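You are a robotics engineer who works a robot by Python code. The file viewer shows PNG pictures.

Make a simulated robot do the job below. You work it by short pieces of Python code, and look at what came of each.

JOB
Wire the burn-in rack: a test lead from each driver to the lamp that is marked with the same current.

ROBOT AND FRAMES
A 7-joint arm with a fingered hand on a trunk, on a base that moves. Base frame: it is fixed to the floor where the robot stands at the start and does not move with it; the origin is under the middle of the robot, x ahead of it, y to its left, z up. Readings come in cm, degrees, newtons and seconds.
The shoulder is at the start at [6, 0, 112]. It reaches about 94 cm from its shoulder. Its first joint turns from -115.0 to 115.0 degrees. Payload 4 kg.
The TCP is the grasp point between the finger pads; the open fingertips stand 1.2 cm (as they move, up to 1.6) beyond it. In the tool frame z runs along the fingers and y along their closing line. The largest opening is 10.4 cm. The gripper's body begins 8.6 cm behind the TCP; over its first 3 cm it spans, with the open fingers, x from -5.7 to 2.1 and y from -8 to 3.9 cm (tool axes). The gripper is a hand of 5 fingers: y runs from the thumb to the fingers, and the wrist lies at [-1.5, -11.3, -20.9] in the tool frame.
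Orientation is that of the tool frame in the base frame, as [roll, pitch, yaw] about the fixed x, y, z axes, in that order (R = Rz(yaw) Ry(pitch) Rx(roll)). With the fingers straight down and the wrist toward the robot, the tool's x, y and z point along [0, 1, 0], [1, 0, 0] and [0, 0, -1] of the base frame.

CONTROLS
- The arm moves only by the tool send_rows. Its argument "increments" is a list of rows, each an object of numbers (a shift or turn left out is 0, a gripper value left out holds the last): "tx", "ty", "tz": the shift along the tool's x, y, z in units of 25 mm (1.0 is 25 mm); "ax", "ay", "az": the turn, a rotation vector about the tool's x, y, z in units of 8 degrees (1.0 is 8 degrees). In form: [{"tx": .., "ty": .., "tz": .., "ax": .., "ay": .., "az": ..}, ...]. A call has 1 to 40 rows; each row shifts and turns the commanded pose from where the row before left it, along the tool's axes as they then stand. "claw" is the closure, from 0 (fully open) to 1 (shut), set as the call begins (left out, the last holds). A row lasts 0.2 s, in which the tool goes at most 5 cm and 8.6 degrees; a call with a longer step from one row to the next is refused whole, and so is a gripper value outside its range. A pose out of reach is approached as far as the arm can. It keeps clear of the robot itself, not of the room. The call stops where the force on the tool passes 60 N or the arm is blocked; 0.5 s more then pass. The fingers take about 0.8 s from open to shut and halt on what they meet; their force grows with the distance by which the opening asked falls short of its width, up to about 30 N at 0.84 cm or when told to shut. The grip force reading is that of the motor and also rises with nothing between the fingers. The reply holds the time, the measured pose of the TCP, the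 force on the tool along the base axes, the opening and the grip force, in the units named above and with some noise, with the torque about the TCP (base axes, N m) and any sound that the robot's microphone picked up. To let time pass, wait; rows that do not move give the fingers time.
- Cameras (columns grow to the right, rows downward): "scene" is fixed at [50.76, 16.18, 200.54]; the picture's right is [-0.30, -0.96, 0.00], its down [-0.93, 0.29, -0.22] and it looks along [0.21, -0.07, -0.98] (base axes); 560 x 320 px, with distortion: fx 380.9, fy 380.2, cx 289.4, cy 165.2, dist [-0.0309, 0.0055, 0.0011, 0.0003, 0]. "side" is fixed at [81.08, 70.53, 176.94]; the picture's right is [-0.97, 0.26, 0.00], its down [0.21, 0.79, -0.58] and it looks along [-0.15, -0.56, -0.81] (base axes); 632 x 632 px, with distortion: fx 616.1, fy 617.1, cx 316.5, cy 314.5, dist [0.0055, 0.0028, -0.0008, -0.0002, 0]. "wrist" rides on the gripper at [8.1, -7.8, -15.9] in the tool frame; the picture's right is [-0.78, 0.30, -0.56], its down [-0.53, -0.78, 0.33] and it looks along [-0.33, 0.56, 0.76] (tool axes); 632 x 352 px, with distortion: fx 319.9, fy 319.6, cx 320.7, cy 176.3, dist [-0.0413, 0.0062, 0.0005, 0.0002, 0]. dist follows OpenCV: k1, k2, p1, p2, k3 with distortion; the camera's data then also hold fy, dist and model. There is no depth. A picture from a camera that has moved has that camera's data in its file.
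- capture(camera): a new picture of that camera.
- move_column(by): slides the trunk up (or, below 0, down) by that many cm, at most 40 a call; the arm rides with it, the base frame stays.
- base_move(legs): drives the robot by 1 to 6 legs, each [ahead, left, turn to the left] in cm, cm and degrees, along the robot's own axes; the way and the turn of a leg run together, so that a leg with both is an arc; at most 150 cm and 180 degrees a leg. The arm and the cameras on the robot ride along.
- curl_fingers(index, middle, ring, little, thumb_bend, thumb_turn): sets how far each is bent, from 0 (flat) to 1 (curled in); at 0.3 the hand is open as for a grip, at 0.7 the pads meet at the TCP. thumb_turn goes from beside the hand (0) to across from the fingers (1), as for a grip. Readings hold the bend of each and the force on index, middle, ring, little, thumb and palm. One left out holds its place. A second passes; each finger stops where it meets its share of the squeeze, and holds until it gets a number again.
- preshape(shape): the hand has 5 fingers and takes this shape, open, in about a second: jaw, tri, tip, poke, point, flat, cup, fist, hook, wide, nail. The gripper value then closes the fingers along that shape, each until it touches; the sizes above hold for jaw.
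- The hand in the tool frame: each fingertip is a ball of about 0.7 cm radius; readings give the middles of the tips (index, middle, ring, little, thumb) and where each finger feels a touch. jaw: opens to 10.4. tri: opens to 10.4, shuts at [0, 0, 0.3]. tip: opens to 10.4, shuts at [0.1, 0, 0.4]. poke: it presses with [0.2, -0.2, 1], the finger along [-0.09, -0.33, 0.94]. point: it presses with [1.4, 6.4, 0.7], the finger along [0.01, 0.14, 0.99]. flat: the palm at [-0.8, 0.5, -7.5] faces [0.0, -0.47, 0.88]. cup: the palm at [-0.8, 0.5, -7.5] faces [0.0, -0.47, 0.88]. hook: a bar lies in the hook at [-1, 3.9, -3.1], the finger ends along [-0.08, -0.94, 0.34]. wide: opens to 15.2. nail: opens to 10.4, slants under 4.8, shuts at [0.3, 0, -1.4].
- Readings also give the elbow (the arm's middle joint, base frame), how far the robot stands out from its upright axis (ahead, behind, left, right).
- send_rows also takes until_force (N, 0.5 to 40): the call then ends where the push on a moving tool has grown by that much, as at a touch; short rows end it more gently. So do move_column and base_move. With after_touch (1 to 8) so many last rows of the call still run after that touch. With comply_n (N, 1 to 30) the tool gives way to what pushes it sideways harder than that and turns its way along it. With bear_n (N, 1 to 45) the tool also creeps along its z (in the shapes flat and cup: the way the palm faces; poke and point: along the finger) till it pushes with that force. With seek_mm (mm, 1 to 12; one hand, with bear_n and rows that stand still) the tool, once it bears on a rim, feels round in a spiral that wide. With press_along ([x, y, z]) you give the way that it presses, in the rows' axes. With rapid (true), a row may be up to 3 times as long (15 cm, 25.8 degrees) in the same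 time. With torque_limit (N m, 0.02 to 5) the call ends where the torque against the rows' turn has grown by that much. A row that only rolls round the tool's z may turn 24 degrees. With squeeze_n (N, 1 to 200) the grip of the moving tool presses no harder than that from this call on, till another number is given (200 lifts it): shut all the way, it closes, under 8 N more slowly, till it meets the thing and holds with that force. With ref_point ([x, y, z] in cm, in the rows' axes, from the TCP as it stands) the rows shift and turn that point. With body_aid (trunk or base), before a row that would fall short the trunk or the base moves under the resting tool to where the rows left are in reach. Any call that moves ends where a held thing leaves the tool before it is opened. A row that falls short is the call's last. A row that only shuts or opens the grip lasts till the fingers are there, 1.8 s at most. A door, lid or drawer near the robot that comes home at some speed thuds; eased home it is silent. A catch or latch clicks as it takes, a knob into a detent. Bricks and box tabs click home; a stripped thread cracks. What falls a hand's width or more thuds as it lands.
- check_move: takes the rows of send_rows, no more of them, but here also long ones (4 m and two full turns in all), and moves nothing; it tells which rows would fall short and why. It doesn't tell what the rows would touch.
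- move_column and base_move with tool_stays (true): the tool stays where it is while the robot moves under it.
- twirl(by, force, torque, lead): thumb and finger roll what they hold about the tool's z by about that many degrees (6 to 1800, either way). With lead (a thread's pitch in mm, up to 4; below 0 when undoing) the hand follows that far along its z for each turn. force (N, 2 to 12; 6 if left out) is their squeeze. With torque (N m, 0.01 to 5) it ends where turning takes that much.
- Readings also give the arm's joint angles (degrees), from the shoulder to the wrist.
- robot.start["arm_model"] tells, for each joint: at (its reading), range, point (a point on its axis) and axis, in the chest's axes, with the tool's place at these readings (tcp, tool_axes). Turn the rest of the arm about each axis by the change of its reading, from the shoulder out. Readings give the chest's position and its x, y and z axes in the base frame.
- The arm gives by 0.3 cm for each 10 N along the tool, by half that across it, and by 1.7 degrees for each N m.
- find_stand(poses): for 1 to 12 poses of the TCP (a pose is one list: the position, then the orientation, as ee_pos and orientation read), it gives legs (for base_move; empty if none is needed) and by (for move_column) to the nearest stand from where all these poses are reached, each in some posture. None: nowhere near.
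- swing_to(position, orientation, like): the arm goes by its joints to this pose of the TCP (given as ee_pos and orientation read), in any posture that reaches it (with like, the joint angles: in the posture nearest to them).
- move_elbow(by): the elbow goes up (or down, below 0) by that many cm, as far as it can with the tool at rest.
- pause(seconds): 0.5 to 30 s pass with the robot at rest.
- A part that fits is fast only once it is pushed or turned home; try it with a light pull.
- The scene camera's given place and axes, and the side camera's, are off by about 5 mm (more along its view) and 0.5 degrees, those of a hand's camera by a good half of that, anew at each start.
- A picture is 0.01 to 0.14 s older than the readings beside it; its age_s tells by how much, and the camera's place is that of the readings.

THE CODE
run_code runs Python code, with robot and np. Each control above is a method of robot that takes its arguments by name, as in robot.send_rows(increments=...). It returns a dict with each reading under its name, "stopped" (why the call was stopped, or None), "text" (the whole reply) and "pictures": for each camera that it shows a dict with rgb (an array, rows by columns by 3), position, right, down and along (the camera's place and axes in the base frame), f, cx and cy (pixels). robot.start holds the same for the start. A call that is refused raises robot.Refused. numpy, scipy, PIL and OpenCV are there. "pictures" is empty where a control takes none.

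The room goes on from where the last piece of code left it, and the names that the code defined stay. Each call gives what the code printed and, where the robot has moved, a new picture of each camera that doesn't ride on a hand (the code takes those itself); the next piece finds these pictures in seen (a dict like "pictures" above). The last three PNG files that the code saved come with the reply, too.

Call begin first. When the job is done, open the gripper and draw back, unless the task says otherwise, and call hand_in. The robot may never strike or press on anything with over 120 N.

Request:
begin()

```text
The code runs in /workdir/runs/start0.
t: 0.0
ee_pos: [46.63, 30.04, 125.36]
orientation: [-179.9, 0.1, 90.1]
ft_force: [0.0, 0.0, 0.5]
wrist_torque: [0.0, -0.03, 0.02]
finger_gap: 10.36
grasp_force: 0.1
shape: jaw
bend: [0.3, 0.3, 0.3, 0.3, 0.3, 0.97]
finger forces: [0.1, 0.0, 0.0, 0.0, 0.1, 0.0]
fingertips: [[0.62, 5.69, 0.21], [-1.19, 5.9, 0.4], [-2.83, 5.98, -0.05], [-4.27, 5.68, -1.95], [0.0, -6.03, 0.18]]
joint angles: [-28.2, 9.8, 18.9, 81.1, -32.1, 65.4, 53.5]
elbow: [11.23, 2.82, 146.68]
trunk travel left (down, up): [-70.0, 29.0]
robot x, y, heading: [-0.13, 0.14, -0.1]
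stands out: [54.2, 27.6, 34.1, 27.6]
chest position: [0.1, 0.21, 111.98]
chest axes: [[1.0, 0.0, -0.0009], [0.0, 1.0, -0.0013], [0.0009, 0.0013, 1.0]]
at 0 s; pictures: scene, side
```

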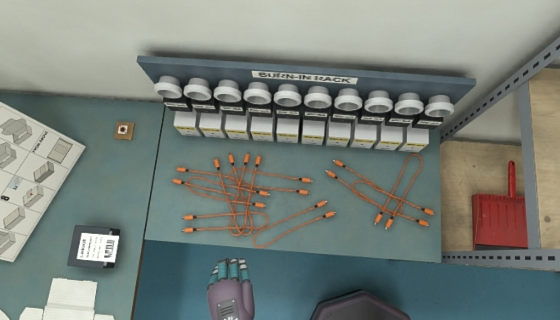

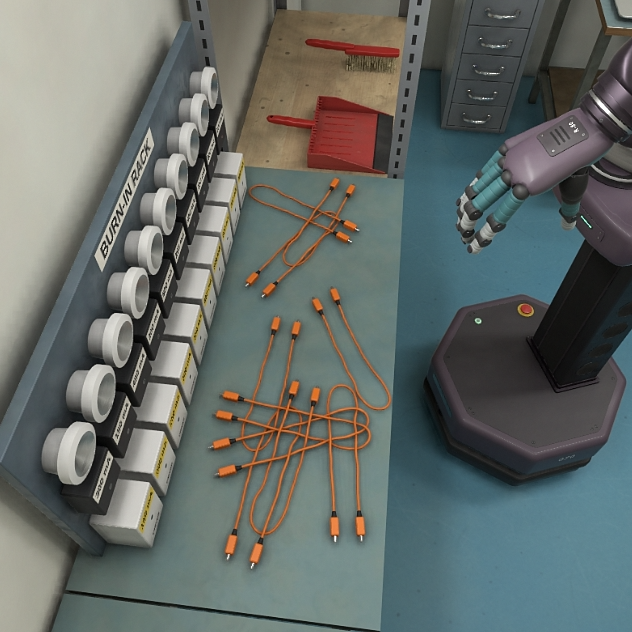

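```python
import cv2, json
from PIL import Image
print(robot.start.keys())
for k,v in robot.start.items():
    if k not in('pictures','text'): print(k, v)
for k,p in robot.start['pictures'].items():
    print(k,{a:b for a,b in p.items() if a!='rgb'})
r=robot.capture(camera='wrist')
print(r.keys())
p=r['pictures']['wrist']
print({a:b for a,b in p.items() if a!='rgb'})
def save(img,name,s=1,crop=None):
    if isinstance(img,dict): img=img['rgb']
    img=np.asarray(img)
    if crop: img=img[crop[1]:crop[3],crop[0]:crop[2]]
    if s!=1: img=cv2.resize(img,None,fx=s,fy=s,interpolation=cv2.INTER_CUBIC)
    Image.fromarray(img.astype(np.uint8)).save(name)
save(p,'w.png',2)
save(robot.start['pictures']['scene'],'sc.png',4,(130,40,480,270))
save(robot.start['pictures']['side'],'sd.png',2.5,(0,130,420,632))
```

```text
dict_keys(['stopped', 'text', 't', 'ee_pos', 'orientation', 'ft_force', 'wrist_torque', 'finger_gap', 'grasp_force', 'shape', 'bend', 'finger forces', 'fingertips', 'joint angles', 'elbow', 'trunk travel left (down, up)', 'robot x, y, heading', 'stands out', 'chest position', 'chest axes', 'pictures', 'arm_model'])
stopped None
t 0.0
ee_pos [46.63, 30.04, 125.36]
orientation [-179.9, 0.1, 90.1]
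ft_force [0.0, 0.0, 0.5]
wrist_torque [0.0, -0.03, 0.02]
finger_gap 10.36
grasp_force 0.1
shape jaw
bend [0.3, 0.3, 0.3, 0.3, 0.3, 0.97]
finger forces [0.1, 0.0, 0.0, 0.0, 0.1, 0.0]
fingertips [[0.62, 5.69, 0.21], [-1.19, 5.9, 0.4], [-2.83, 5.98, -0.05], [-4.27, 5.68, -1.95], [0.0, -6.03, 0.18]]
joint angles [-28.2, 9.8, 18.9, 81.1, -32.1, 65.4, 53.5]
elbow [11.23, 2.82, 146.68]
trunk travel left (down, up) [-70.0, 29.0]
robot x, y, heading [-0.13, 0.14, -0.1]
stands out [54.2, 27.6, 34.1, 27.6]
chest position [0.1, 0.21, 111.98]
chest axes [[1.0, 0.0, -0.0009], [0.0, 1.0, -0.0013], [0.0009, 0.0013, 1.0]]
arm_model {'at': [-28.23, 9.83, 18.91, 81.08, -32.07, 65.37, 53.45], 'range': [[-112.0, 112.0], [-18.0, 155.0], [-147.0, 147.0], [2.0, 152.0], [-164.0, 164.0], [-115.0, 115.0], [-172.0, 172.0]], 'point': [[5.91, -0.14, -9.98], [5.9, -0.15, 0.02], [7.47, 0.68, 10.36], [11.14, 2.63, 34.51], [18.79, 10.81, 34.45], [35.05, 28.19, 34.33], [39.27, 28.2, 28.74]], 'axis': [[0.0009, 0.0013, -1.0], [-0.473, 0.8811, 0.0008], [0.1495, 0.0794, 0.9856], [-0.7289, 0.6824, 0.0556], [0.6832, 0.7302, -0.0053], [-0.6411, 0.5964, -0.483], [0.6025, 0.0013, -0.7981]], 'slides': [False, False, False, False, False, False, False], 'tcp': [46.41, 29.72, 13.42], 'tool_axes': [[0.0, 1.0, 0.0017], [1.0, 0.0, 0.0009], [0.0009, 0.0017, -1.0]]}
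scene {'position': array([ 50.76,  16.18, 200.54]), 'right': array([-0.2956, -0.9553,  0.    ]), 'down': array([-0.9316,  0.2882, -0.2216]), 'along': array([ 0.2117, -0.0655, -0.9751]), 'f': 380.9, 'cx': 289.4, 'cy': 165.2, 'fy': 380.2, 'dist': array([-0.0309,  0.0055,  0.0011,  0.0003,  0.    ]), 'model': 'radial', 'age_s': 0.098}
wrist {'position': array([ 38.83,  38.18, 141.09]), 'right': array([ 0.2958, -0.7751,  0.5584]), 'down': array([-0.778 , -0.5347, -0.3299]), 'along': array([ 0.5542, -0.3369, -0.7612]), 'f': 319.9, 'cx': 320.7, 'cy': 176.3, 'fy': 319.6, 'dist': array([-0.0413,  0.0062,  0.0005,  0.0002,  0.    ]), 'model': 'radial', 'age_s': 0.039}
side {'position': array([ 81.08,  70.53, 176.94]), 'right': array([-0.9668,  0.2556,  0.    ]), 'down': array([ 0.2083,  0.7878, -0.5797]), 'along': array([-0.1482, -0.5604, -0.8149]), 'f': 616.1, 'cx': 316.5, 'cy': 314.5, 'fy': 617.1, 'dist': array([ 0.0055,  0.0028, -0.0008, -0.0002,  0.    ]), 'model': 'radial', 'age_s': 0.075}
dict_keys(['stopped', 'text', 'taken', 'pictures'])
{'position': array([ 38.83,  38.18, 141.09]), 'right': array([ 0.2958, -0.7751,  0.5584]), 'down': array([-0.778 , -0.5347, -0.3299]), 'along': array([ 0.5542, -0.3369, -0.7612]), 'f': 319.9, 'cx': 320.7, 'cy': 176.3, 'fy': 319.6, 'dist': array([-0.0413,  0.0062,  0.0005,  0.0002,  0.    ]), 'model': 'radial', 'age_s': 0.039}
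at 0 s; pictures: w.png, sc.png, sd.png
```

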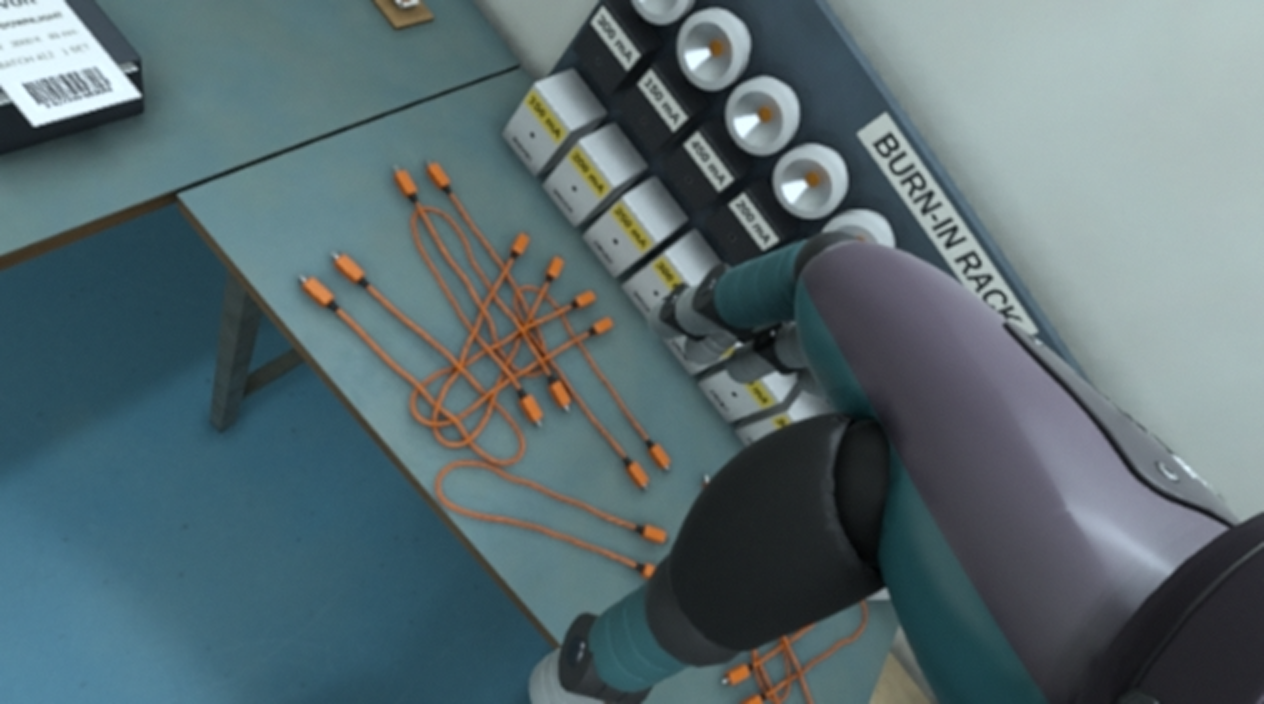

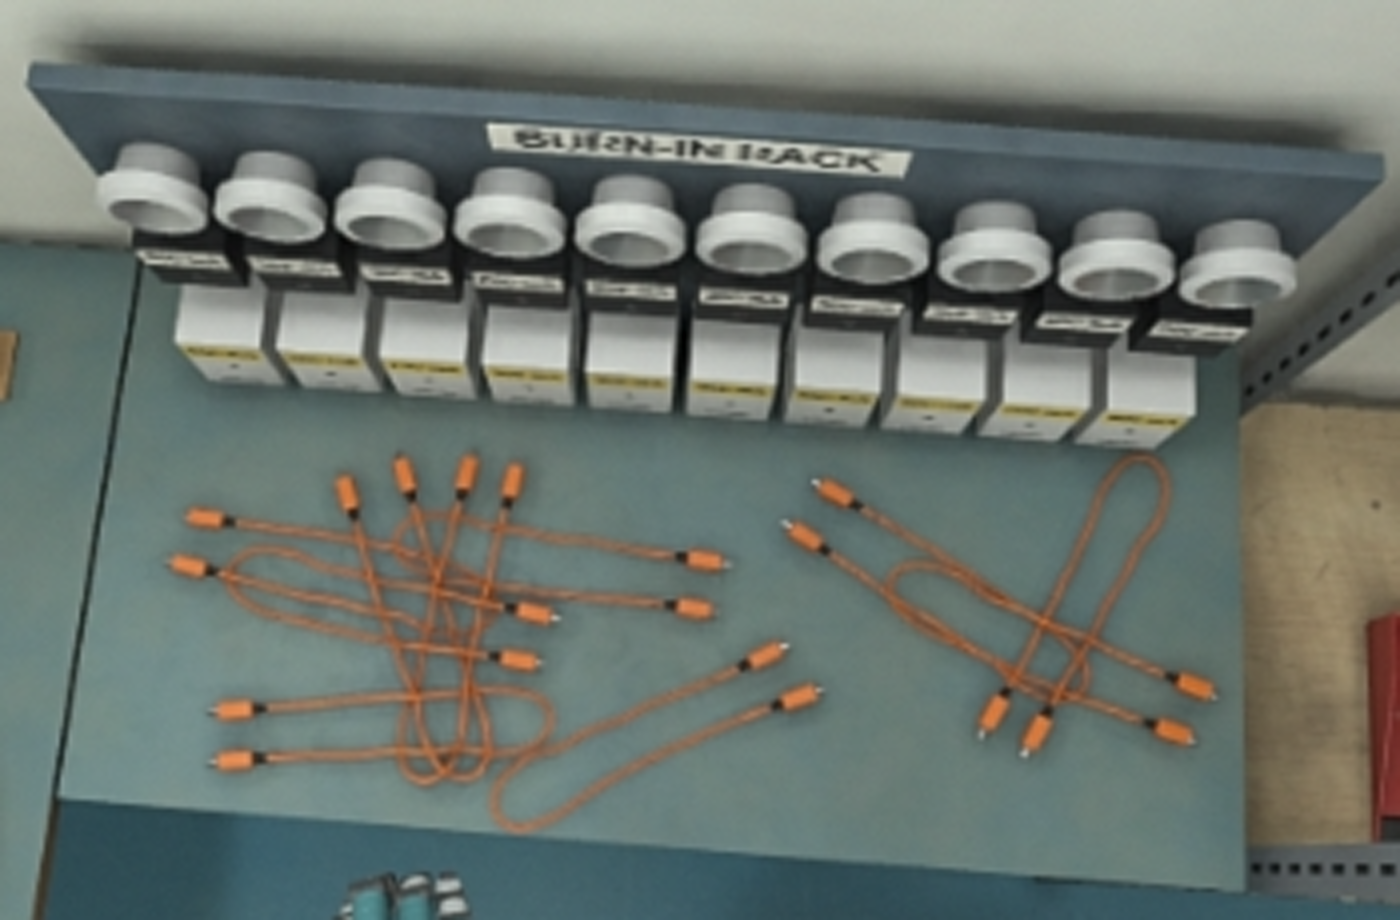

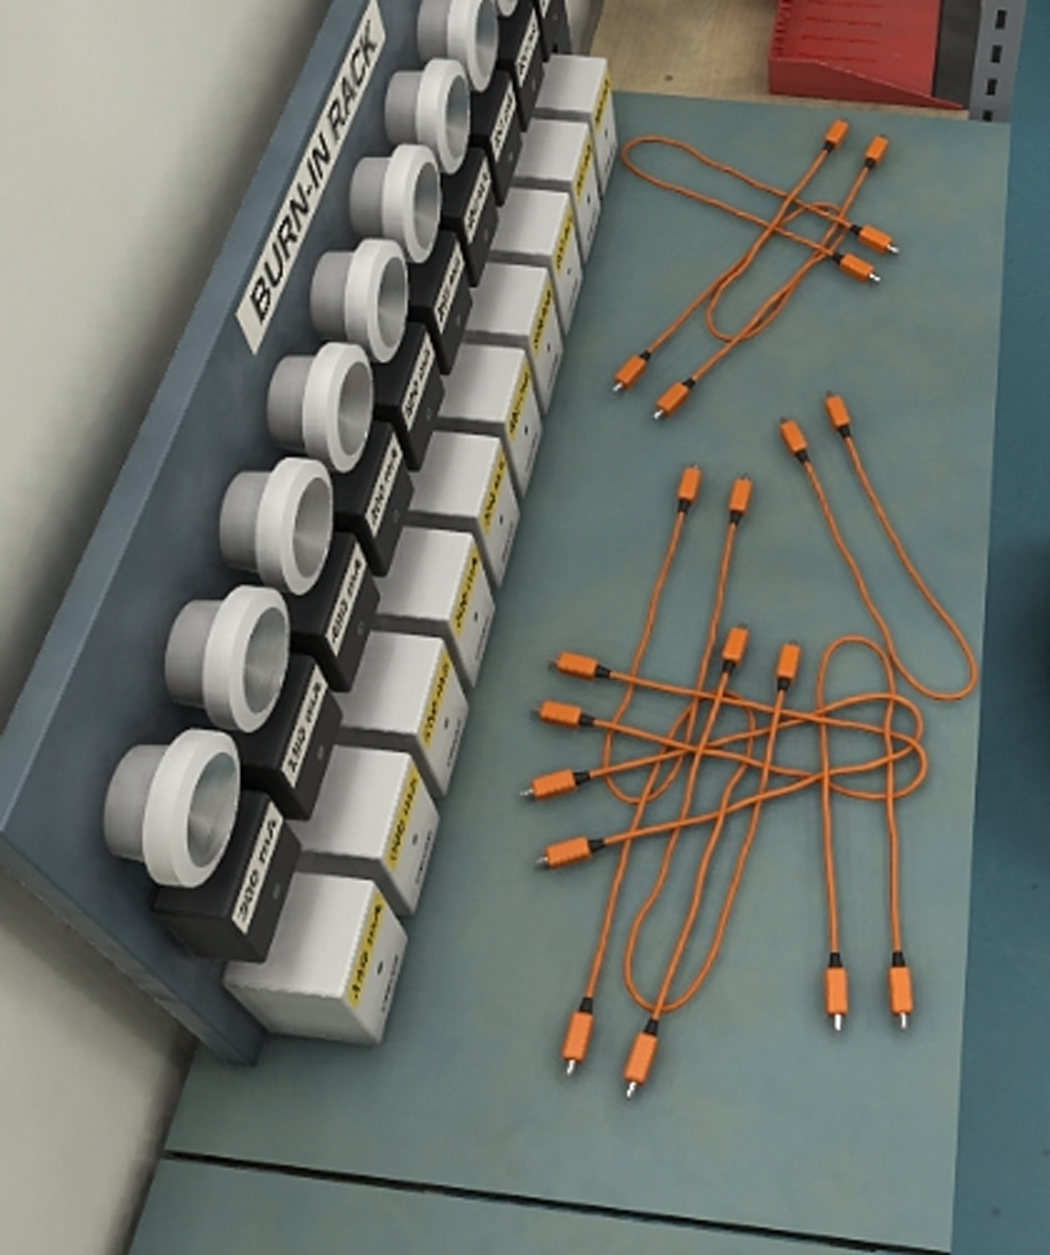

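```python
from scipy.spatial.transform import Rotation as Rot
np.set_printoptions(precision=2,suppress=True,linewidth=160)
def Kof(p): return np.array([[p['f'],0,p['cx']],[0,p.get('fy',p['f']),p['cy']],[0,0,1.]])
def Rc(p):
    M=np.array([p['right'],p['down'],p['along']],float)
    U,_,V=np.linalg.svd(M); return U@V
def proj(p,X):
    X=np.atleast_2d(np.array(X,float))
    c=(X-p['position'])@Rc(p).T
    uv,_=cv2.projectPoints(c,np.zeros(3),np.zeros(3),Kof(p),np.array(p['dist'],float))
    return uv.reshape(-1,2)
def ray(p,uv):
    n=cv2.undistortPoints(np.array(uv,float).reshape(1,1,2),Kof(p),np.array(p['dist'],float)).ravel()
    d=Rc(p).T@np.array([n[0],n[1],1.]); return d/np.linalg.norm(d)
def onz(p,uv,z):
    d=ray(p,uv); return p['position']+d*(z-p['position'][2])/d[2]
def onplane(p,uv,P0,n):
    d=ray(p,uv); return p['position']+d*((np.array(P0)-p['position'])@n)/(d@n)
def tri(obs):
    A=np.zeros((3,3));b=np.zeros(3)
    for p,uv in obs:
        d=ray(p,uv);M=np.eye(3)-np.outer(d,d);A+=M;b+=M@p['position']
    X=np.linalg.solve(A,b)
    return X,[float(np.round(np.linalg.norm(proj(p,X)[0]-uv),2)) for p,uv in obs]
S0=robot.start['pictures']['scene'];D0=robot.start['pictures']['side'];W0=p
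def sc(u,v): return ((u+.5)/4-.5+130,(v+.5)/4-.5+40)
def sd(u,v): return ((u+.5)/2.5-.5,(v+.5)/2.5-.5+130)
def w2(u,v): return ((u+.5)/2-.5,(v+.5)/2-.5)
pl=[((235,709),(836,990),(350,268)),((235,760),(901,989),(319,292)),((205,517),(576,1036),(439,176)),((187,565),(641,1058),(405,184)),
((346,493),(567,852),(520,246)),((403,474),(551,785),(556,268)),((467,474),(560,713),(585,300)),((512,482),(577,665),(602,326)),
((706,560),(689,485),(658,456)),((693,608),(740,495),(637,474)),((766,656),(793,437),(654,534))]
for a,b,c in pl:
    print(tri([(S0,sc(*a)),(D0,sd(*b)),(W0,w2(*c))]), tri([(S0,sc(*a)),(D0,sd(*b))])[0])
print('sockets')
for a,b,c in [((235,369),(381,968),(532,135)),((331,373),(416,840),(574,188)),((428,380),(447,722),(615,241))]:
    print(tri([(S0,sc(*a)),(D0,sd(*b)),(W0,w2(*c))]))
print(tri([(S0,sc(1130,431)),(D0,sd(608,133))]))
print('table corner',tri([(S0,sc(58,797)),(D0,sd(948,1250)),(W0,w2(177,193))]))
print(tri([(S0,sc(1247,890)),(D0,sd(1010,124))]))
```

```text
(array([70.85, 43.61, 80.7 ]), [2.07, 1.94, 2.19]) [70.74 43.44 79.54]
(array([66.98, 44.54, 80.64]), [1.96, 1.74, 2.1]) [66.82 44.41 79.54]
(array([86.72, 42.23, 80.64]), [2.26, 2.81, 1.78]) [86.79 42.06 79.43]
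(array([83.21, 44.5 , 80.58]), [1.94, 2.5, 1.59]) [83.24 44.37 79.58]
(array([85.23, 30.68, 80.66]), [2.1, 2.64, 1.36]) [85.25 30.48 79.77]
(array([85.43, 25.84, 80.83]), [2.33, 2.71, 1.48]) [85.45 25.6  79.79]
(array([83.91, 20.89, 80.93]), [2.48, 2.81, 1.61]) [83.91 20.58 79.91]
(array([82.16, 17.59, 80.96]), [2.41, 2.63, 1.61]) [82.13 17.26 80.02]
(array([71.36,  4.56, 80.7 ]), [2.2, 1.81, 1.92]) [71.21  4.16 79.98]
(array([67.87,  6.67, 81.04]), [2.01, 1.94, 1.55]) [67.73  6.38 80.47]
(array([62.59,  2.3 , 80.97]), [2.22, 1.84, 1.68]) [62.4   1.99 80.24]
sockets
(array([96.95, 36.42, 84.36]), [2.97, 3.61, 2.21])
(array([94.09, 29.04, 84.53]), [2.4, 2.58, 1.86])
(array([91.11, 21.66, 84.72]), [2.17, 2.64, 1.49])
(array([ 70.41, -30.68,  84.47]), [1.3, 1.93])
table corner (array([68.47, 58.96, 79.67]), [2.37, 2.59, 3.01])
(array([ 33.98, -27.97,  79.5 ]), [1.1, 1.47])
at 0 s; pictures: none, as the robot has not moved
```

```python
ST={'r':robot.start}
LOG=[]
def upd(r):
    if 'ee_pos' in r: ST['r']=r; LOG.append({k:v for k,v in r.items() if k!='pictures'})
    return r
def pose(r=None):
    r=r or ST['r']
    return np.array(r['ee_pos'],float),Rot.from_euler('xyz',r['orientation'],degrees=True).as_matrix()
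def eul(R): return [float(x) for x in Rot.from_matrix(R).as_euler('xyz',degrees=True)]
def cap(c='wrist'): return robot.capture(camera=c)['pictures'][c]
ims=[]
for sh in ['tip','nail','tri']:
    r=upd(robot.preshape(shape=sh)); print(r['text'])
    a=cap('side')['rgb'][80:290,420:632]; w=cap()['rgb']
    r=upd(robot.send_rows(increments=[{'claw':0.85}]+[{}]*3)); print(r['text']); print(r['pictures'].keys())
    b=cap('side')['rgb'][80:290,420:632]; w2_=cap()['rgb']
    ims.append(np.hstack([cv2.resize(a,(352,352)),cv2.resize(b,(352,352)),w2_]))
    r=upd(robot.send_rows(increments=[{'claw':0.0}]))
save(np.vstack(ims),'a.png')
```

```text
t: 0.9
ee_pos: [46.58, 30.0, 125.39]
orientation: [-179.9, 0.1, 90.1]
ft_force: [0.4, 0.1, 0.6]
wrist_torque: [0.0, 0.01, -0.01]
finger_gap: 10.32
grasp_force: 0.0
shape: tip
bend: [0.31, 0.9, 0.92, 0.92, 0.3, 0.97]
finger forces: [0.1, 0.0, 0.0, 0.0, 0.1, 0.1]
fingertips: [[0.1, 5.79, 0.36], [-0.78, -0.33, -4.31], [-2.51, -0.85, -4.97], [-3.73, -0.81, -5.56], [0.0, -6.03, 0.18]]
joint angles: [-28.2, 9.8, 18.9, 81.1, -32.1, 65.5, 53.4]
elbow: [10.89, 2.63, 146.15]
trunk travel left (down, up): [-70.0, 29.0]
robot x, y, heading: [-0.13, 0.14, -0.1]
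stands out: [53.3, 27.6, 34.1, 27.6]
chest position: [0.09, 0.21, 111.98]
chest axes: [[1.0, 0.0, -0.0008], [0.0, 1.0, -0.0013], [0.0008, 0.0013, 1.0]]
Traceback (most recent call last):
  File "code3", line 16, in <module>
    r=upd(robot.send_rows(increments=[{'claw':0.85}]+[{}]*3)); print(r['text']); print(r['pictures'].keys())
          ~~~~~~~~~~~~~~~^^^^^^^^^^^^^^^^^^^^^^^^^^^^^^^^^^^
Refused: a row must be an object with the names that the interface gives
at 1 s; pictures: scene, side
```

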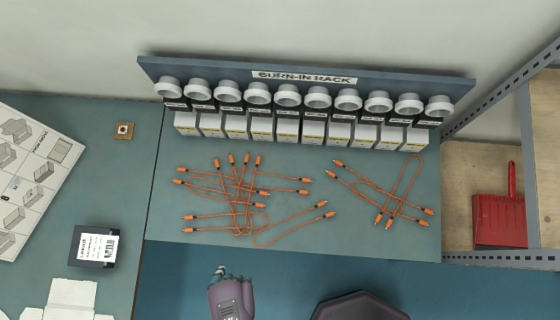

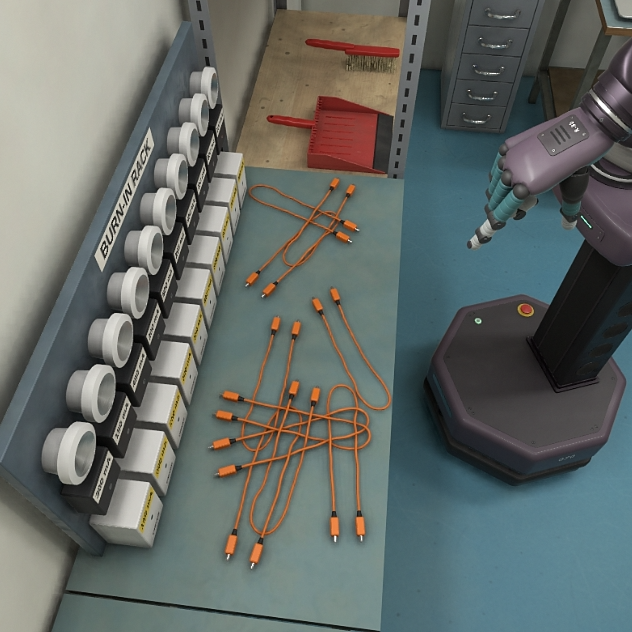

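```python
Z0={'tx':0.0}
ims=[]
for sh in ['tip','nail','tri']:
    r=upd(robot.preshape(shape=sh)); print(sh, r['fingertips'], r['bend'])
    a=cap('side')['rgb'][80:290,420:632]; w=cap()['rgb']
    r=upd(robot.send_rows(increments=[Z0]*4,claw=0.85)); print(r['text']); print(r['pictures'].keys())
    b=cap('side')['rgb'][80:290,420:632]; w2_=cap()['rgb']
    ims.append(np.hstack([cv2.resize(a,(352,352)),cv2.resize(b,(352,352)),w2_]))
    r=upd(robot.send_rows(increments=[Z0],claw=0.0))
save(np.vstack(ims),'a.png')
```

```text
tip [[0.1, 5.82, 0.18], [-0.88, -0.4, -4.82], [-2.48, -0.67, -5.56], [-3.62, -0.95, -6.19], [0.05, -6.06, 0.18]] [0.3, 0.93, 0.95, 0.96, 0.3, 0.97]
t: 4.7
ee_pos: [46.58, 30.0, 125.39]
orientation: [-179.9, 0.1, 90.1]
ft_force: [-1.0, -0.1, 0.3]
mean force: [0.05, 0.02, -0.16]
wrist_torque: [-0.02, -0.05, -0.01]
finger_gap: 1.54
grasp_force: 0.1
shape: tip
bend: [0.64, 0.93, 0.95, 0.96, 0.64, 1.0]
finger forces: [0.1, 0.0, 0.0, 0.0, 0.0, 0.0]
fingertips: [[0.07, 1.49, 0.38], [-0.88, -0.4, -4.82], [-2.48, -0.67, -5.56], [-3.57, -0.76, -6.25], [0.04, -1.69, 0.33]]
joint angles: [-28.2, 9.7, 18.9, 81.1, -32.0, 65.5, 53.4]
elbow: [10.89, 2.63, 146.15]
joints allow a turn about the tool's z of: [70.0, -140.0]
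trunk travel left (down, up): [-70.0, 29.0]
robot x, y, heading: [-0.13, 0.14, -0.1]
stands out: [50.8, 27.6, 34.1, 27.6]
chest position: [0.1, 0.21, 111.98]
chest axes: [[1.0, 0.0, -0.0009], [0.0, 1.0, -0.0014], [0.0009, 0.0014, 1.0]]
dict_keys([])
nail [[0.07, 5.85, 0.23], [-0.88, -0.4, -4.82], [-2.48, -0.67, -5.56], [-3.57, -0.76, -6.25], [-0.04, -6.02, 0.24]] [0.3, 0.93, 0.95, 0.96, 0.33, 0.97]
t: 13.3
ee_pos: [46.52, 29.92, 125.19]
orientation: [-179.9, 0.1, 90.1]
ft_force: [0.0, 0.9, 0.0]
mean force: [0.11, 0.1, -0.21]
wrist_torque: [0.0, 0.01, -0.02]
finger_gap: 1.49
grasp_force: 0.1
shape: nail
bend: [0.73, 0.93, 0.95, 0.96, 0.5, 1.0]
finger forces: [0.0, 0.0, 0.0, 0.0, 0.1, 0.0]
fingertips: [[0.28, 1.53, -1.46], [-0.88, -0.4, -4.82], [-2.48, -0.67, -5.56], [-3.57, -0.76, -6.25], [0.14, -1.59, -1.5]]
joint angles: [-28.2, 9.6, 18.9, 81.2, -32.0, 65.5, 53.4]
elbow: [10.89, 2.63, 146.15]
joints allow a turn about the tool's z of: [70.0, -140.0]
trunk travel left (down, up): [-70.0, 29.0]
robot x, y, heading: [-0.13, 0.14, -0.1]
stands out: [52.3, 27.6, 34.0, 27.6]
chest position: [0.1, 0.21, 111.98]
chest axes: [[1.0, 0.0, -0.0009], [0.0, 1.0, -0.0013], [0.0009, 0.0013, 1.0]]
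dict_keys([])
tri [[0.77, 5.81, 0.37], [-0.96, 5.58, 0.44], [-2.48, -0.67, -5.56], [-3.57, -0.76, -6.25], [-0.03, -5.94, 0.12]] [0.31, 0.33, 0.95, 0.96, 0.3, 0.97]
t: 21.9
ee_pos: [46.52, 29.92, 125.19]
orientation: [-179.9, 0.1, 90.1]
ft_force: [0.0, 0.5, 0.6]
mean force: [0.0, -0.04, -0.07]
wrist_torque: [0.01, -0.02, 0.0]
finger_gap: 1.48
grasp_force: 0.1
shape: tri
bend: [0.64, 0.64, 0.95, 0.96, 0.65, 1.0]
finger forces: [0.1, 0.0, 0.0, 0.0, 0.0, 0.0]
fingertips: [[0.93, 1.47, 0.35], [-0.93, 1.48, 0.39], [-2.48, -0.67, -5.56], [-3.7, -0.85, -6.17], [0.05, -1.55, 0.35]]
joint angles: [-28.2, 9.6, 18.9, 81.2, -32.0, 65.5, 53.4]
elbow: [10.89, 2.63, 146.15]
joints allow a turn about the tool's z of: [70.0, -140.0]
trunk travel left (down, up): [-70.0, 29.0]
robot x, y, heading: [-0.13, 0.14, -0.1]
stands out: [51.9, 27.6, 34.0, 27.6]
chest position: [0.1, 0.21, 111.98]
chest axes: [[1.0, 0.0, -0.0009], [0.0, 1.0, -0.0013], [0.0009, 0.0013, 1.0]]
dict_keys([])
at 27 s; pictures: scene, side, a.png
```

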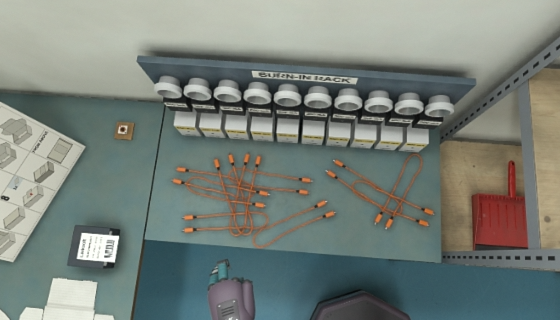

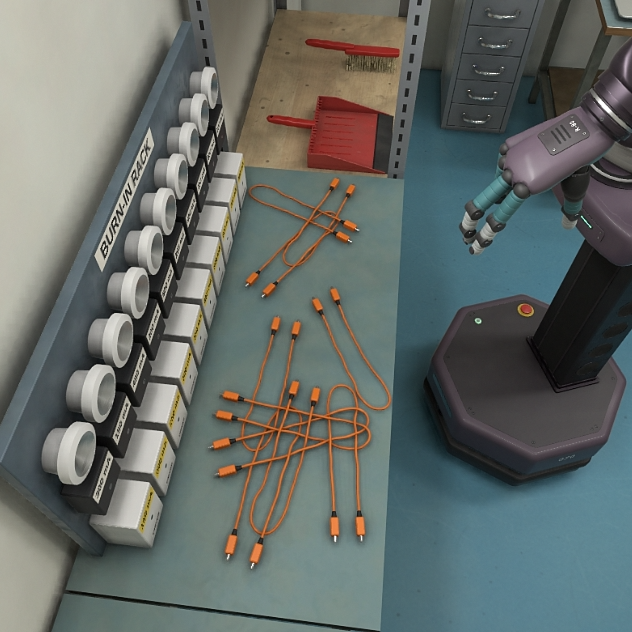

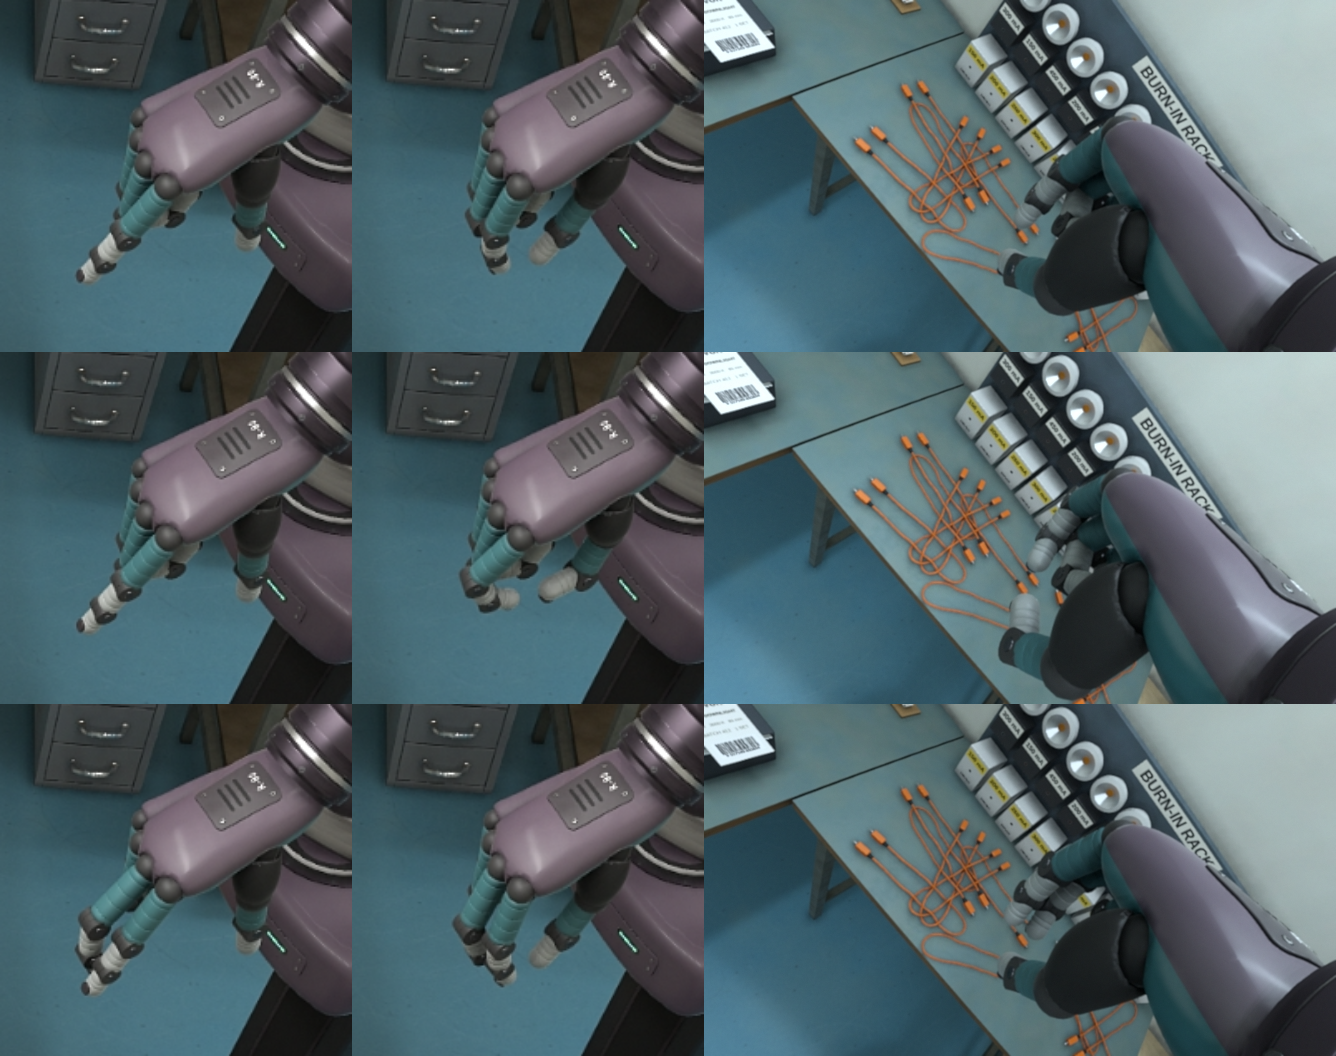

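```python
AM=robot.start['arm_model']
q0=np.array(AM['at']);QR=np.array(AM['range']);JP=np.array(AM['point']);JA=np.array(AM['axis']);JA/=np.linalg.norm(JA,axis=1)[:,None]
T0p=np.array(AM['tcp']);T0R=np.array(AM['tool_axes']).T
def fk(q):
    R=np.eye(3);t=np.zeros(3);pts=[];axs=[]
    for i in range(7):
        pts.append(R@JP[i]+t);axs.append(R@JA[i])
        Ri=Rot.from_rotvec(JA[i]*np.radians(q[i]-q0[i])).as_matrix()
        t=t+R@(JP[i]-Ri@JP[i]);R=R@Ri
    return R@T0p+t,R@T0R,np.array(pts),np.array(axs)
def chest(r=None):
    r=r or ST['r']; return np.array(r['chest position']),np.array(r['chest axes']).T
print(fk(np.zeros(7))[2], fk(np.zeros(7))[0])
Wr=fk(q0); 
print('joint pts in tool',(Wr[2]-Wr[0])@Wr[1], Wr[3]@Wr[1])
def mkrows(p0,R0,p1,R1,step=2.5,ang=7,n=None):
    rv=Rot.from_matrix(R0.T@R1).as_rotvec()
    if n is None: n=max(1,int(np.ceil(max(np.linalg.norm(p1-p0)/step,np.degrees(np.linalg.norm(rv))/ang))))
    rows=[];R=R0.copy();dR=Rot.from_rotvec(rv/n).as_matrix()
    for i in range(n):
        d=R.T@(p1-p0)/n/2.5;a=np.degrees(rv/n)/8
        rows.append(dict(tx=float(d[0]),ty=float(d[1]),tz=float(d[2]),ax=float(a[0]),ay=float(a[1]),az=float(a[2])))
        R=R@dR
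    return rows
def brief(r=None):
    r=r or ST['r']
    return 't%.0f p%s o%s F%s gap%.2f gf%.1f q%s stop:%s'%(r['t'],r['ee_pos'],r['orientation'],r.get('mean force',r['ft_force']),r['finger_gap'],r['grasp_force'],[round(x) for x in r['joint angles']],r['stopped'])
def extra(r):
    keys=('t:','ee_pos','orientation','ft_force','mean force','wrist_torque','finger_gap','grasp_force','shape','bend','finger forces','fingertips','joint angles','elbow','joints allow','trunk travel','robot x','stands out','chest ')
    return ' | '.join(l for l in r['text'].split('\n') if not l.startswith(keys))
def go(p1=None,R1=None,step=2.5,ang=7,fix=True,quiet=False,**kw):
    p0,R0=pose()
    p1=p0 if p1 is None else np.array(p1,float); R1=R0 if R1 is None else R1
    rows=mkrows(p0,R0,p1,R1,step,ang)
    for i in range(0,len(rows),40):
        r=upd(robot.send_rows(increments=rows[i:i+40],**kw))
        e=extra(r)
        if e and not quiet: print('  >',e)
        if r['stopped']: return r
    if fix:
        p,R=pose(); ep=np.linalg.norm(p-p1); ea=np.degrees(Rot.from_matrix(R.T@R1).magnitude())
        if ep>3 or ea>8: print('FAR OFF',ep,ea)
        elif ep>0.12 or ea>0.6:
            r=upd(robot.send_rows(increments=mkrows(p,R,p1,R1,step,ang),**{k:v for k,v in kw.items() if k!='claw'}))
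    return r
YAW=np.radians(-21.6)
U=np.array([np.cos(YAW),np.sin(YAW),0]);V=np.array([-np.sin(YAW),np.cos(YAW),0]);ZZ=np.array([0,0,1.])
RK=np.array([U,V,ZZ]).T
def rk(X): return np.array(X)@RK
def ba(x): return np.array(x,float)@RK.T
print('board top left',rk(tri([(S0,sc(28,85)),(D0,sd(5,832))])[0]))
print('lamp2 led',rk(tri([(W0,w2(716,48)),(D0,sd(250,662))])[0]))
print('lamp1 sock',rk(tri([(W0,w2(597,62)),(D0,sd(277,890))])[0]))
print('lamp2 sock',rk(tri([(W0,w2(642,120)),(D0,sd(321,745))])[0]))
print('drv1',rk([96.95,36.42,84.36]),'drv10',rk([70.41,-30.68,84.47]))
print('cams',rk(S0['position']),rk(D0['position']))
```

```text
[[ 5.91 -0.14 -9.98]
 [ 5.9  -0.15  0.02]
 [ 5.89 -0.17 10.51]
 [ 5.88 -0.2  35.02]
 [ 5.87 -0.21 46.22]
 [ 5.84 -0.25 70.02]
 [ 5.84 -0.26 77.02]] [ 9.35  1.21 93.56]
joint pts in tool [[-29.9  -40.52  23.31]
 [-29.89 -40.52  13.31]
 [-29.05 -38.94   2.98]
 [-27.05 -35.25 -21.17]
 [-18.87 -27.6  -21.09]
 [ -1.49 -11.34 -20.92]
 [ -1.49  -7.13 -15.33]] [[-0.    0.    1.  ]
 [ 0.88 -0.47  0.  ]
 [ 0.08  0.15 -0.99]
 [ 0.68 -0.73 -0.06]
 [ 0.73  0.68  0.01]
 [ 0.6  -0.64  0.48]
 [-0.    0.6   0.8 ]]
board top left [ 84.36  74.82 115.68]
lamp2 led [ 80.92  62.03 108.01]
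lamp1 sock [80.06 69.9  96.53]
lamp2 sock [79.88 61.85 96.99]
drv1 [76.73 69.55 84.36] drv10 [76.76 -2.61 84.47]
cams [ 41.24  33.73 200.54] [ 49.42  95.42 176.94]
at 27 s; pictures: none, as the robot has not moved
```

```python
r=upd(robot.preshape(shape='tip'))
r=upd(robot.send_rows(increments=[Z0],claw=0.7))
r=upd(robot.base_move(legs=[[0,0,-21.6],[3,38,0]]))
print(r['text'])
print(rk(pose()[0]))
save(cap(),'w.png',2)
```

```text
t: 35.9
ee_pos: [71.15, 44.48, 125.25]
orientation: [-179.9, 0.3, 68.0]
ft_force: [0.1, -0.6, 0.3]
wrist_torque: [-0.01, 0.0, -0.01]
finger_gap: 2.94
grasp_force: 0.0
shape: tip
bend: [0.58, 0.93, 0.95, 0.96, 0.58, 1.0]
finger forces: [0.0, 0.0, 0.0, 0.0, 0.1, 0.1]
fingertips: [[0.0, 2.2, 0.42], [-0.96, -0.42, -4.7], [-2.48, -0.67, -5.56], [-3.57, -0.81, -6.27], [-0.03, -2.38, 0.3]]
joint angles: [-28.2, 9.6, 18.9, 81.2, -32.0, 65.5, 53.3]
elbow: [28.24, 32.64, 146.32]
trunk travel left (down, up): [-70.0, 29.0]
robot x, y, heading: [16.97, 33.98, -22.1]
stands out: [51.3, 27.6, 34.0, 27.6]
chest position: [17.14, 34.31, 112.06]
chest axes: [[0.9272, -0.3745, -0.0009], [0.3745, 0.9272, -0.0015], [0.0014, 0.0011, 1.0]]
[ 49.78  67.55 125.25]
at 36 s; pictures: scene, side, w.png
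```

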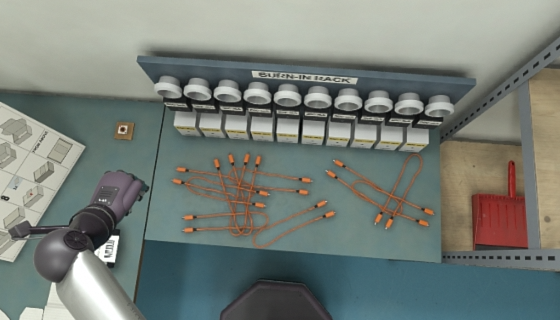

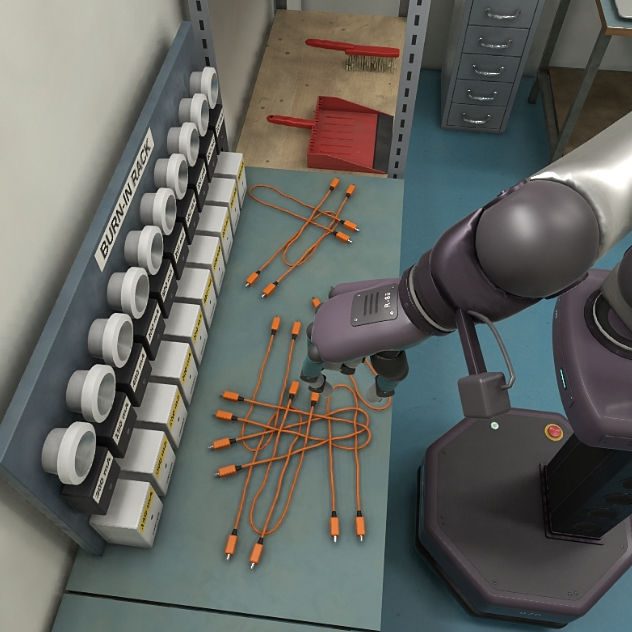

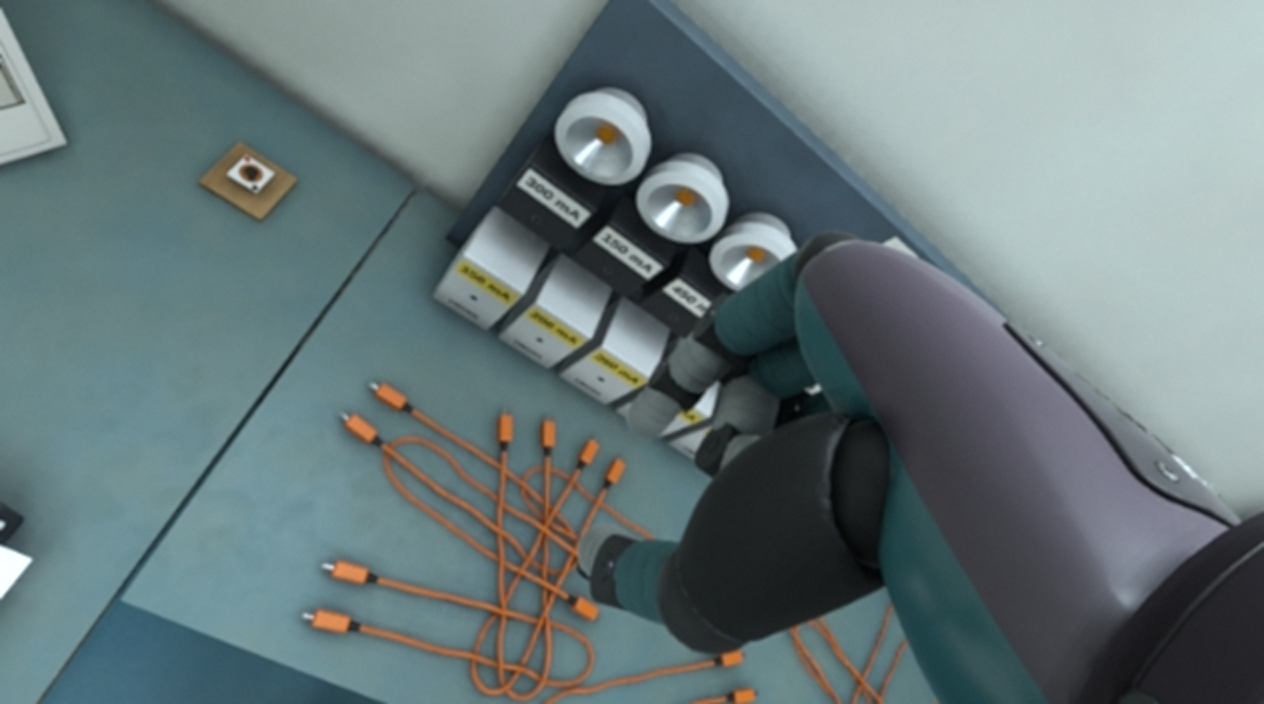

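```python
def Rx(a): return Rot.from_euler('x',a,degrees=True).as_matrix()
def Ry(a): return Rot.from_euler('y',a,degrees=True).as_matrix()
def Rz(a): return Rot.from_euler('z',a,degrees=True).as_matrix()
P0=np.diag([1.,-1,-1])
def ori(psi,a,roll=0,pitch=0):
    # pin heading psi in rack frame, tilt a of hand, roll about pin, pitch (pin up +)
    return RK@Rz(psi)@P0@Ry(pitch)@Rx(roll)@Ry(a)
def surv(pitch,yaw=0): return RK@Rz(yaw)@Ry(-pitch)@np.array([[0,1,0],[1,0,0],[0,0,-1.]]).T
VIEWS=[]
def view(n=1):
    r=upd(robot.pause(seconds=0.5))
    ps=[cap() for i in range(n)]
    p=dict(ps[0]); p['rgb']=np.mean([x['rgb'] for x in ps],0).round().astype(np.uint8)
    p['tp'],p['tR']=pose(r); p['q']=r['joint angles']; p['base']=r['robot x, y, heading']
    p['poss']=[x['position'] for x in ps]
    return p
r=go(ba([55,68,115]),surv(35)); print(brief())
r=go(ba([66,70,96]),surv(35)); print(brief())
w=view(3); VIEWS.append(w); print(w['poss'],w['tp'],(w['position']-w['tp'])@w['tR'],Rc(w)@w['tR'])
save(w,'w.png',2)
```

```text
t38 p[76.19, 43.08, 114.98] o[145.2, 0.0, 68.6] F[-0.4, 0.4, 1.0] gap2.94 gf0.1 q[-39, 15, 12, 110, -100, 49, 121] stop:None
t41 p[87.09, 40.74, 96.06] o[144.8, 0.2, 68.5] F[-0.2, -0.4, 0.3] gap2.94 gf0.0 q[-36, 49, 7, 96, -125, 51, 146] stop:None
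[array([ 75.78,  54.05, 104.46]), array([ 75.78,  54.05, 104.46]), array([ 75.78,  54.05, 104.46])] [87.09 40.77 96.05] [  8.18  -7.71 -15.77] [[-0.78  0.3  -0.56]
 [-0.53 -0.78  0.33]
 [-0.33  0.56  0.76]]
at 42 s; pictures: scene, side, w.png
```

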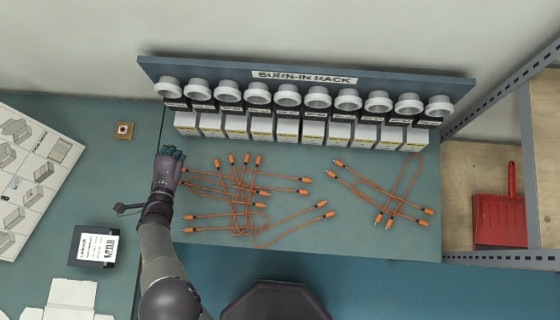

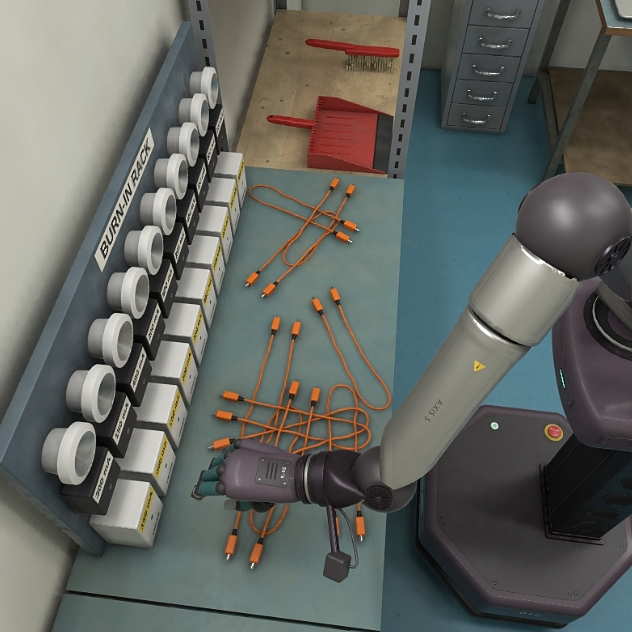

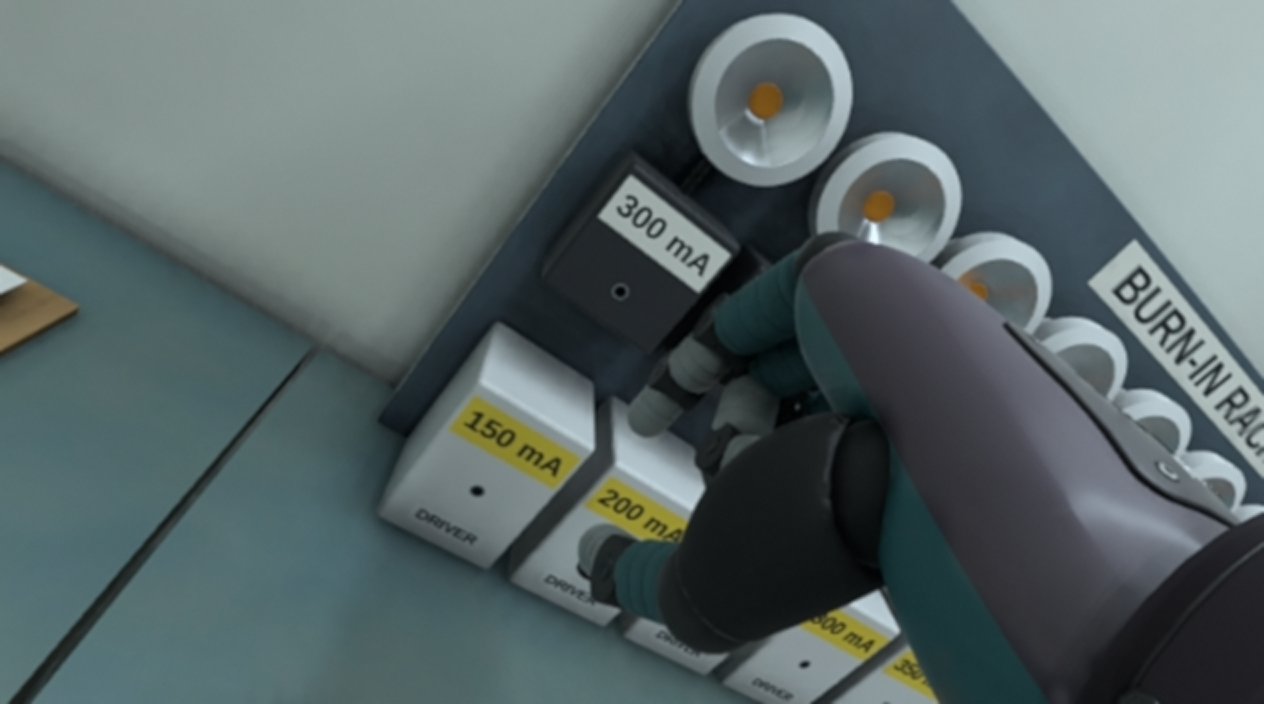

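```python
def rect(p,O,ex,ey,w,h,s):
    # plane picture: O top-left (base), ex,ey unit vectors, w,h cm, s px/cm
    xs,ys=np.meshgrid((np.arange(int(w*s))+.5)/s,(np.arange(int(h*s))+.5)/s)
    X=O+xs[...,None]*ex+ys[...,None]*ey
    c=(X-p['position'])@Rc(p).T
    x=c[...,0]/c[...,2];y=c[...,1]/c[...,2];r2=x*x+y*y;k=p['dist']
    rad=1+k[0]*r2+k[1]*r2*r2
    xd=x*rad+2*k[2]*x*y+k[3]*(r2+2*x*x);yd=y*rad+k[2]*(r2+2*y*y)+2*k[3]*x*y
    mu=(xd*p['f']+p['cx']).astype(np.float32);mv=(yd*p['fy']+p['cy']).astype(np.float32)
    mu[(c[...,2]<1)|(r2>3)]=-10
    return cv2.remap(p['rgb'],mu,mv,cv2.INTER_CUBIC)
for v in [60,52,44,36,28,20,12,4,-4]:
    r=go(ba([66,v,96]),surv(35)); 
    VIEWS.append(view(3))
print(brief())
ims=[]
for i,w in enumerate(VIEWS):
    vc=69.6-8*i
    ims.append(np.vstack([rect(w,ba([80,vc+5,103]),-V,-ZZ,10,10,15),rect(w,ba([76.7,vc+5,90]),-V,-ZZ,10,10,15)]))
save(np.hstack(ims),'a.png')
save(VIEWS[-1],'w.png',2)
```

```text
> out of reach, approached as far as the arm can: row 4 (row 4: joint 5 at its end (1 is at the shoulder); short by 1.6 cm and 0.0 degrees)
  > out of reach, approached as far as the arm can: row 1 (row 1: joint 5 at its end (1 is at the shoulder); short by 1.9 cm and 0.0 degrees)
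FAR OFF 8.788988282143357 0.538904685108939
  > out of reach, approached as far as the arm can: row 1 (row 1: joint 5 at its end (1 is at the shoulder); short by 2.1 cm and 0.0 degrees)
FAR OFF 16.559865324157094 0.6409651918099715
  > out of reach, approached as far as the arm can: row 1 (row 1: joint 5 at its end (1 is at the shoulder); short by 2.1 cm and 0.0 degrees)
FAR OFF 24.264477098097448 0.9442833732414541
  > out of reach, approached as far as the arm can: row 1 (row 1: joint 5 at its end (1 is at the shoulder); short by 2.3 cm and 0.0 degrees)
FAR OFF 32.02374746881056 0.9700204706023761
  > out of reach, approached as far as the arm can: row 1 (row 1: joint 5 at its end (1 is at the shoulder); short by 1.9 cm and 0.0 degrees)
FAR OFF 39.35358472825012 1.4057934671449444
  > out of reach, approached as far as the arm can: row 1 (row 1: joint 5 at its end (1 is at the shoulder); short by 2.0 cm and 0.0 degrees)
FAR OFF 47.04517657495275 1.2708294533771602
t56 p[77.41, 15.67, 96.28] o[145.9, 0.4, 67.6] F[-0.34, 0.19, 0.22] gap2.94 gf0.1 q[42, 62, 60, 117, -164, 58, 122] stop:None
at 56 s; pictures: scene, side, a.png, w.png
```

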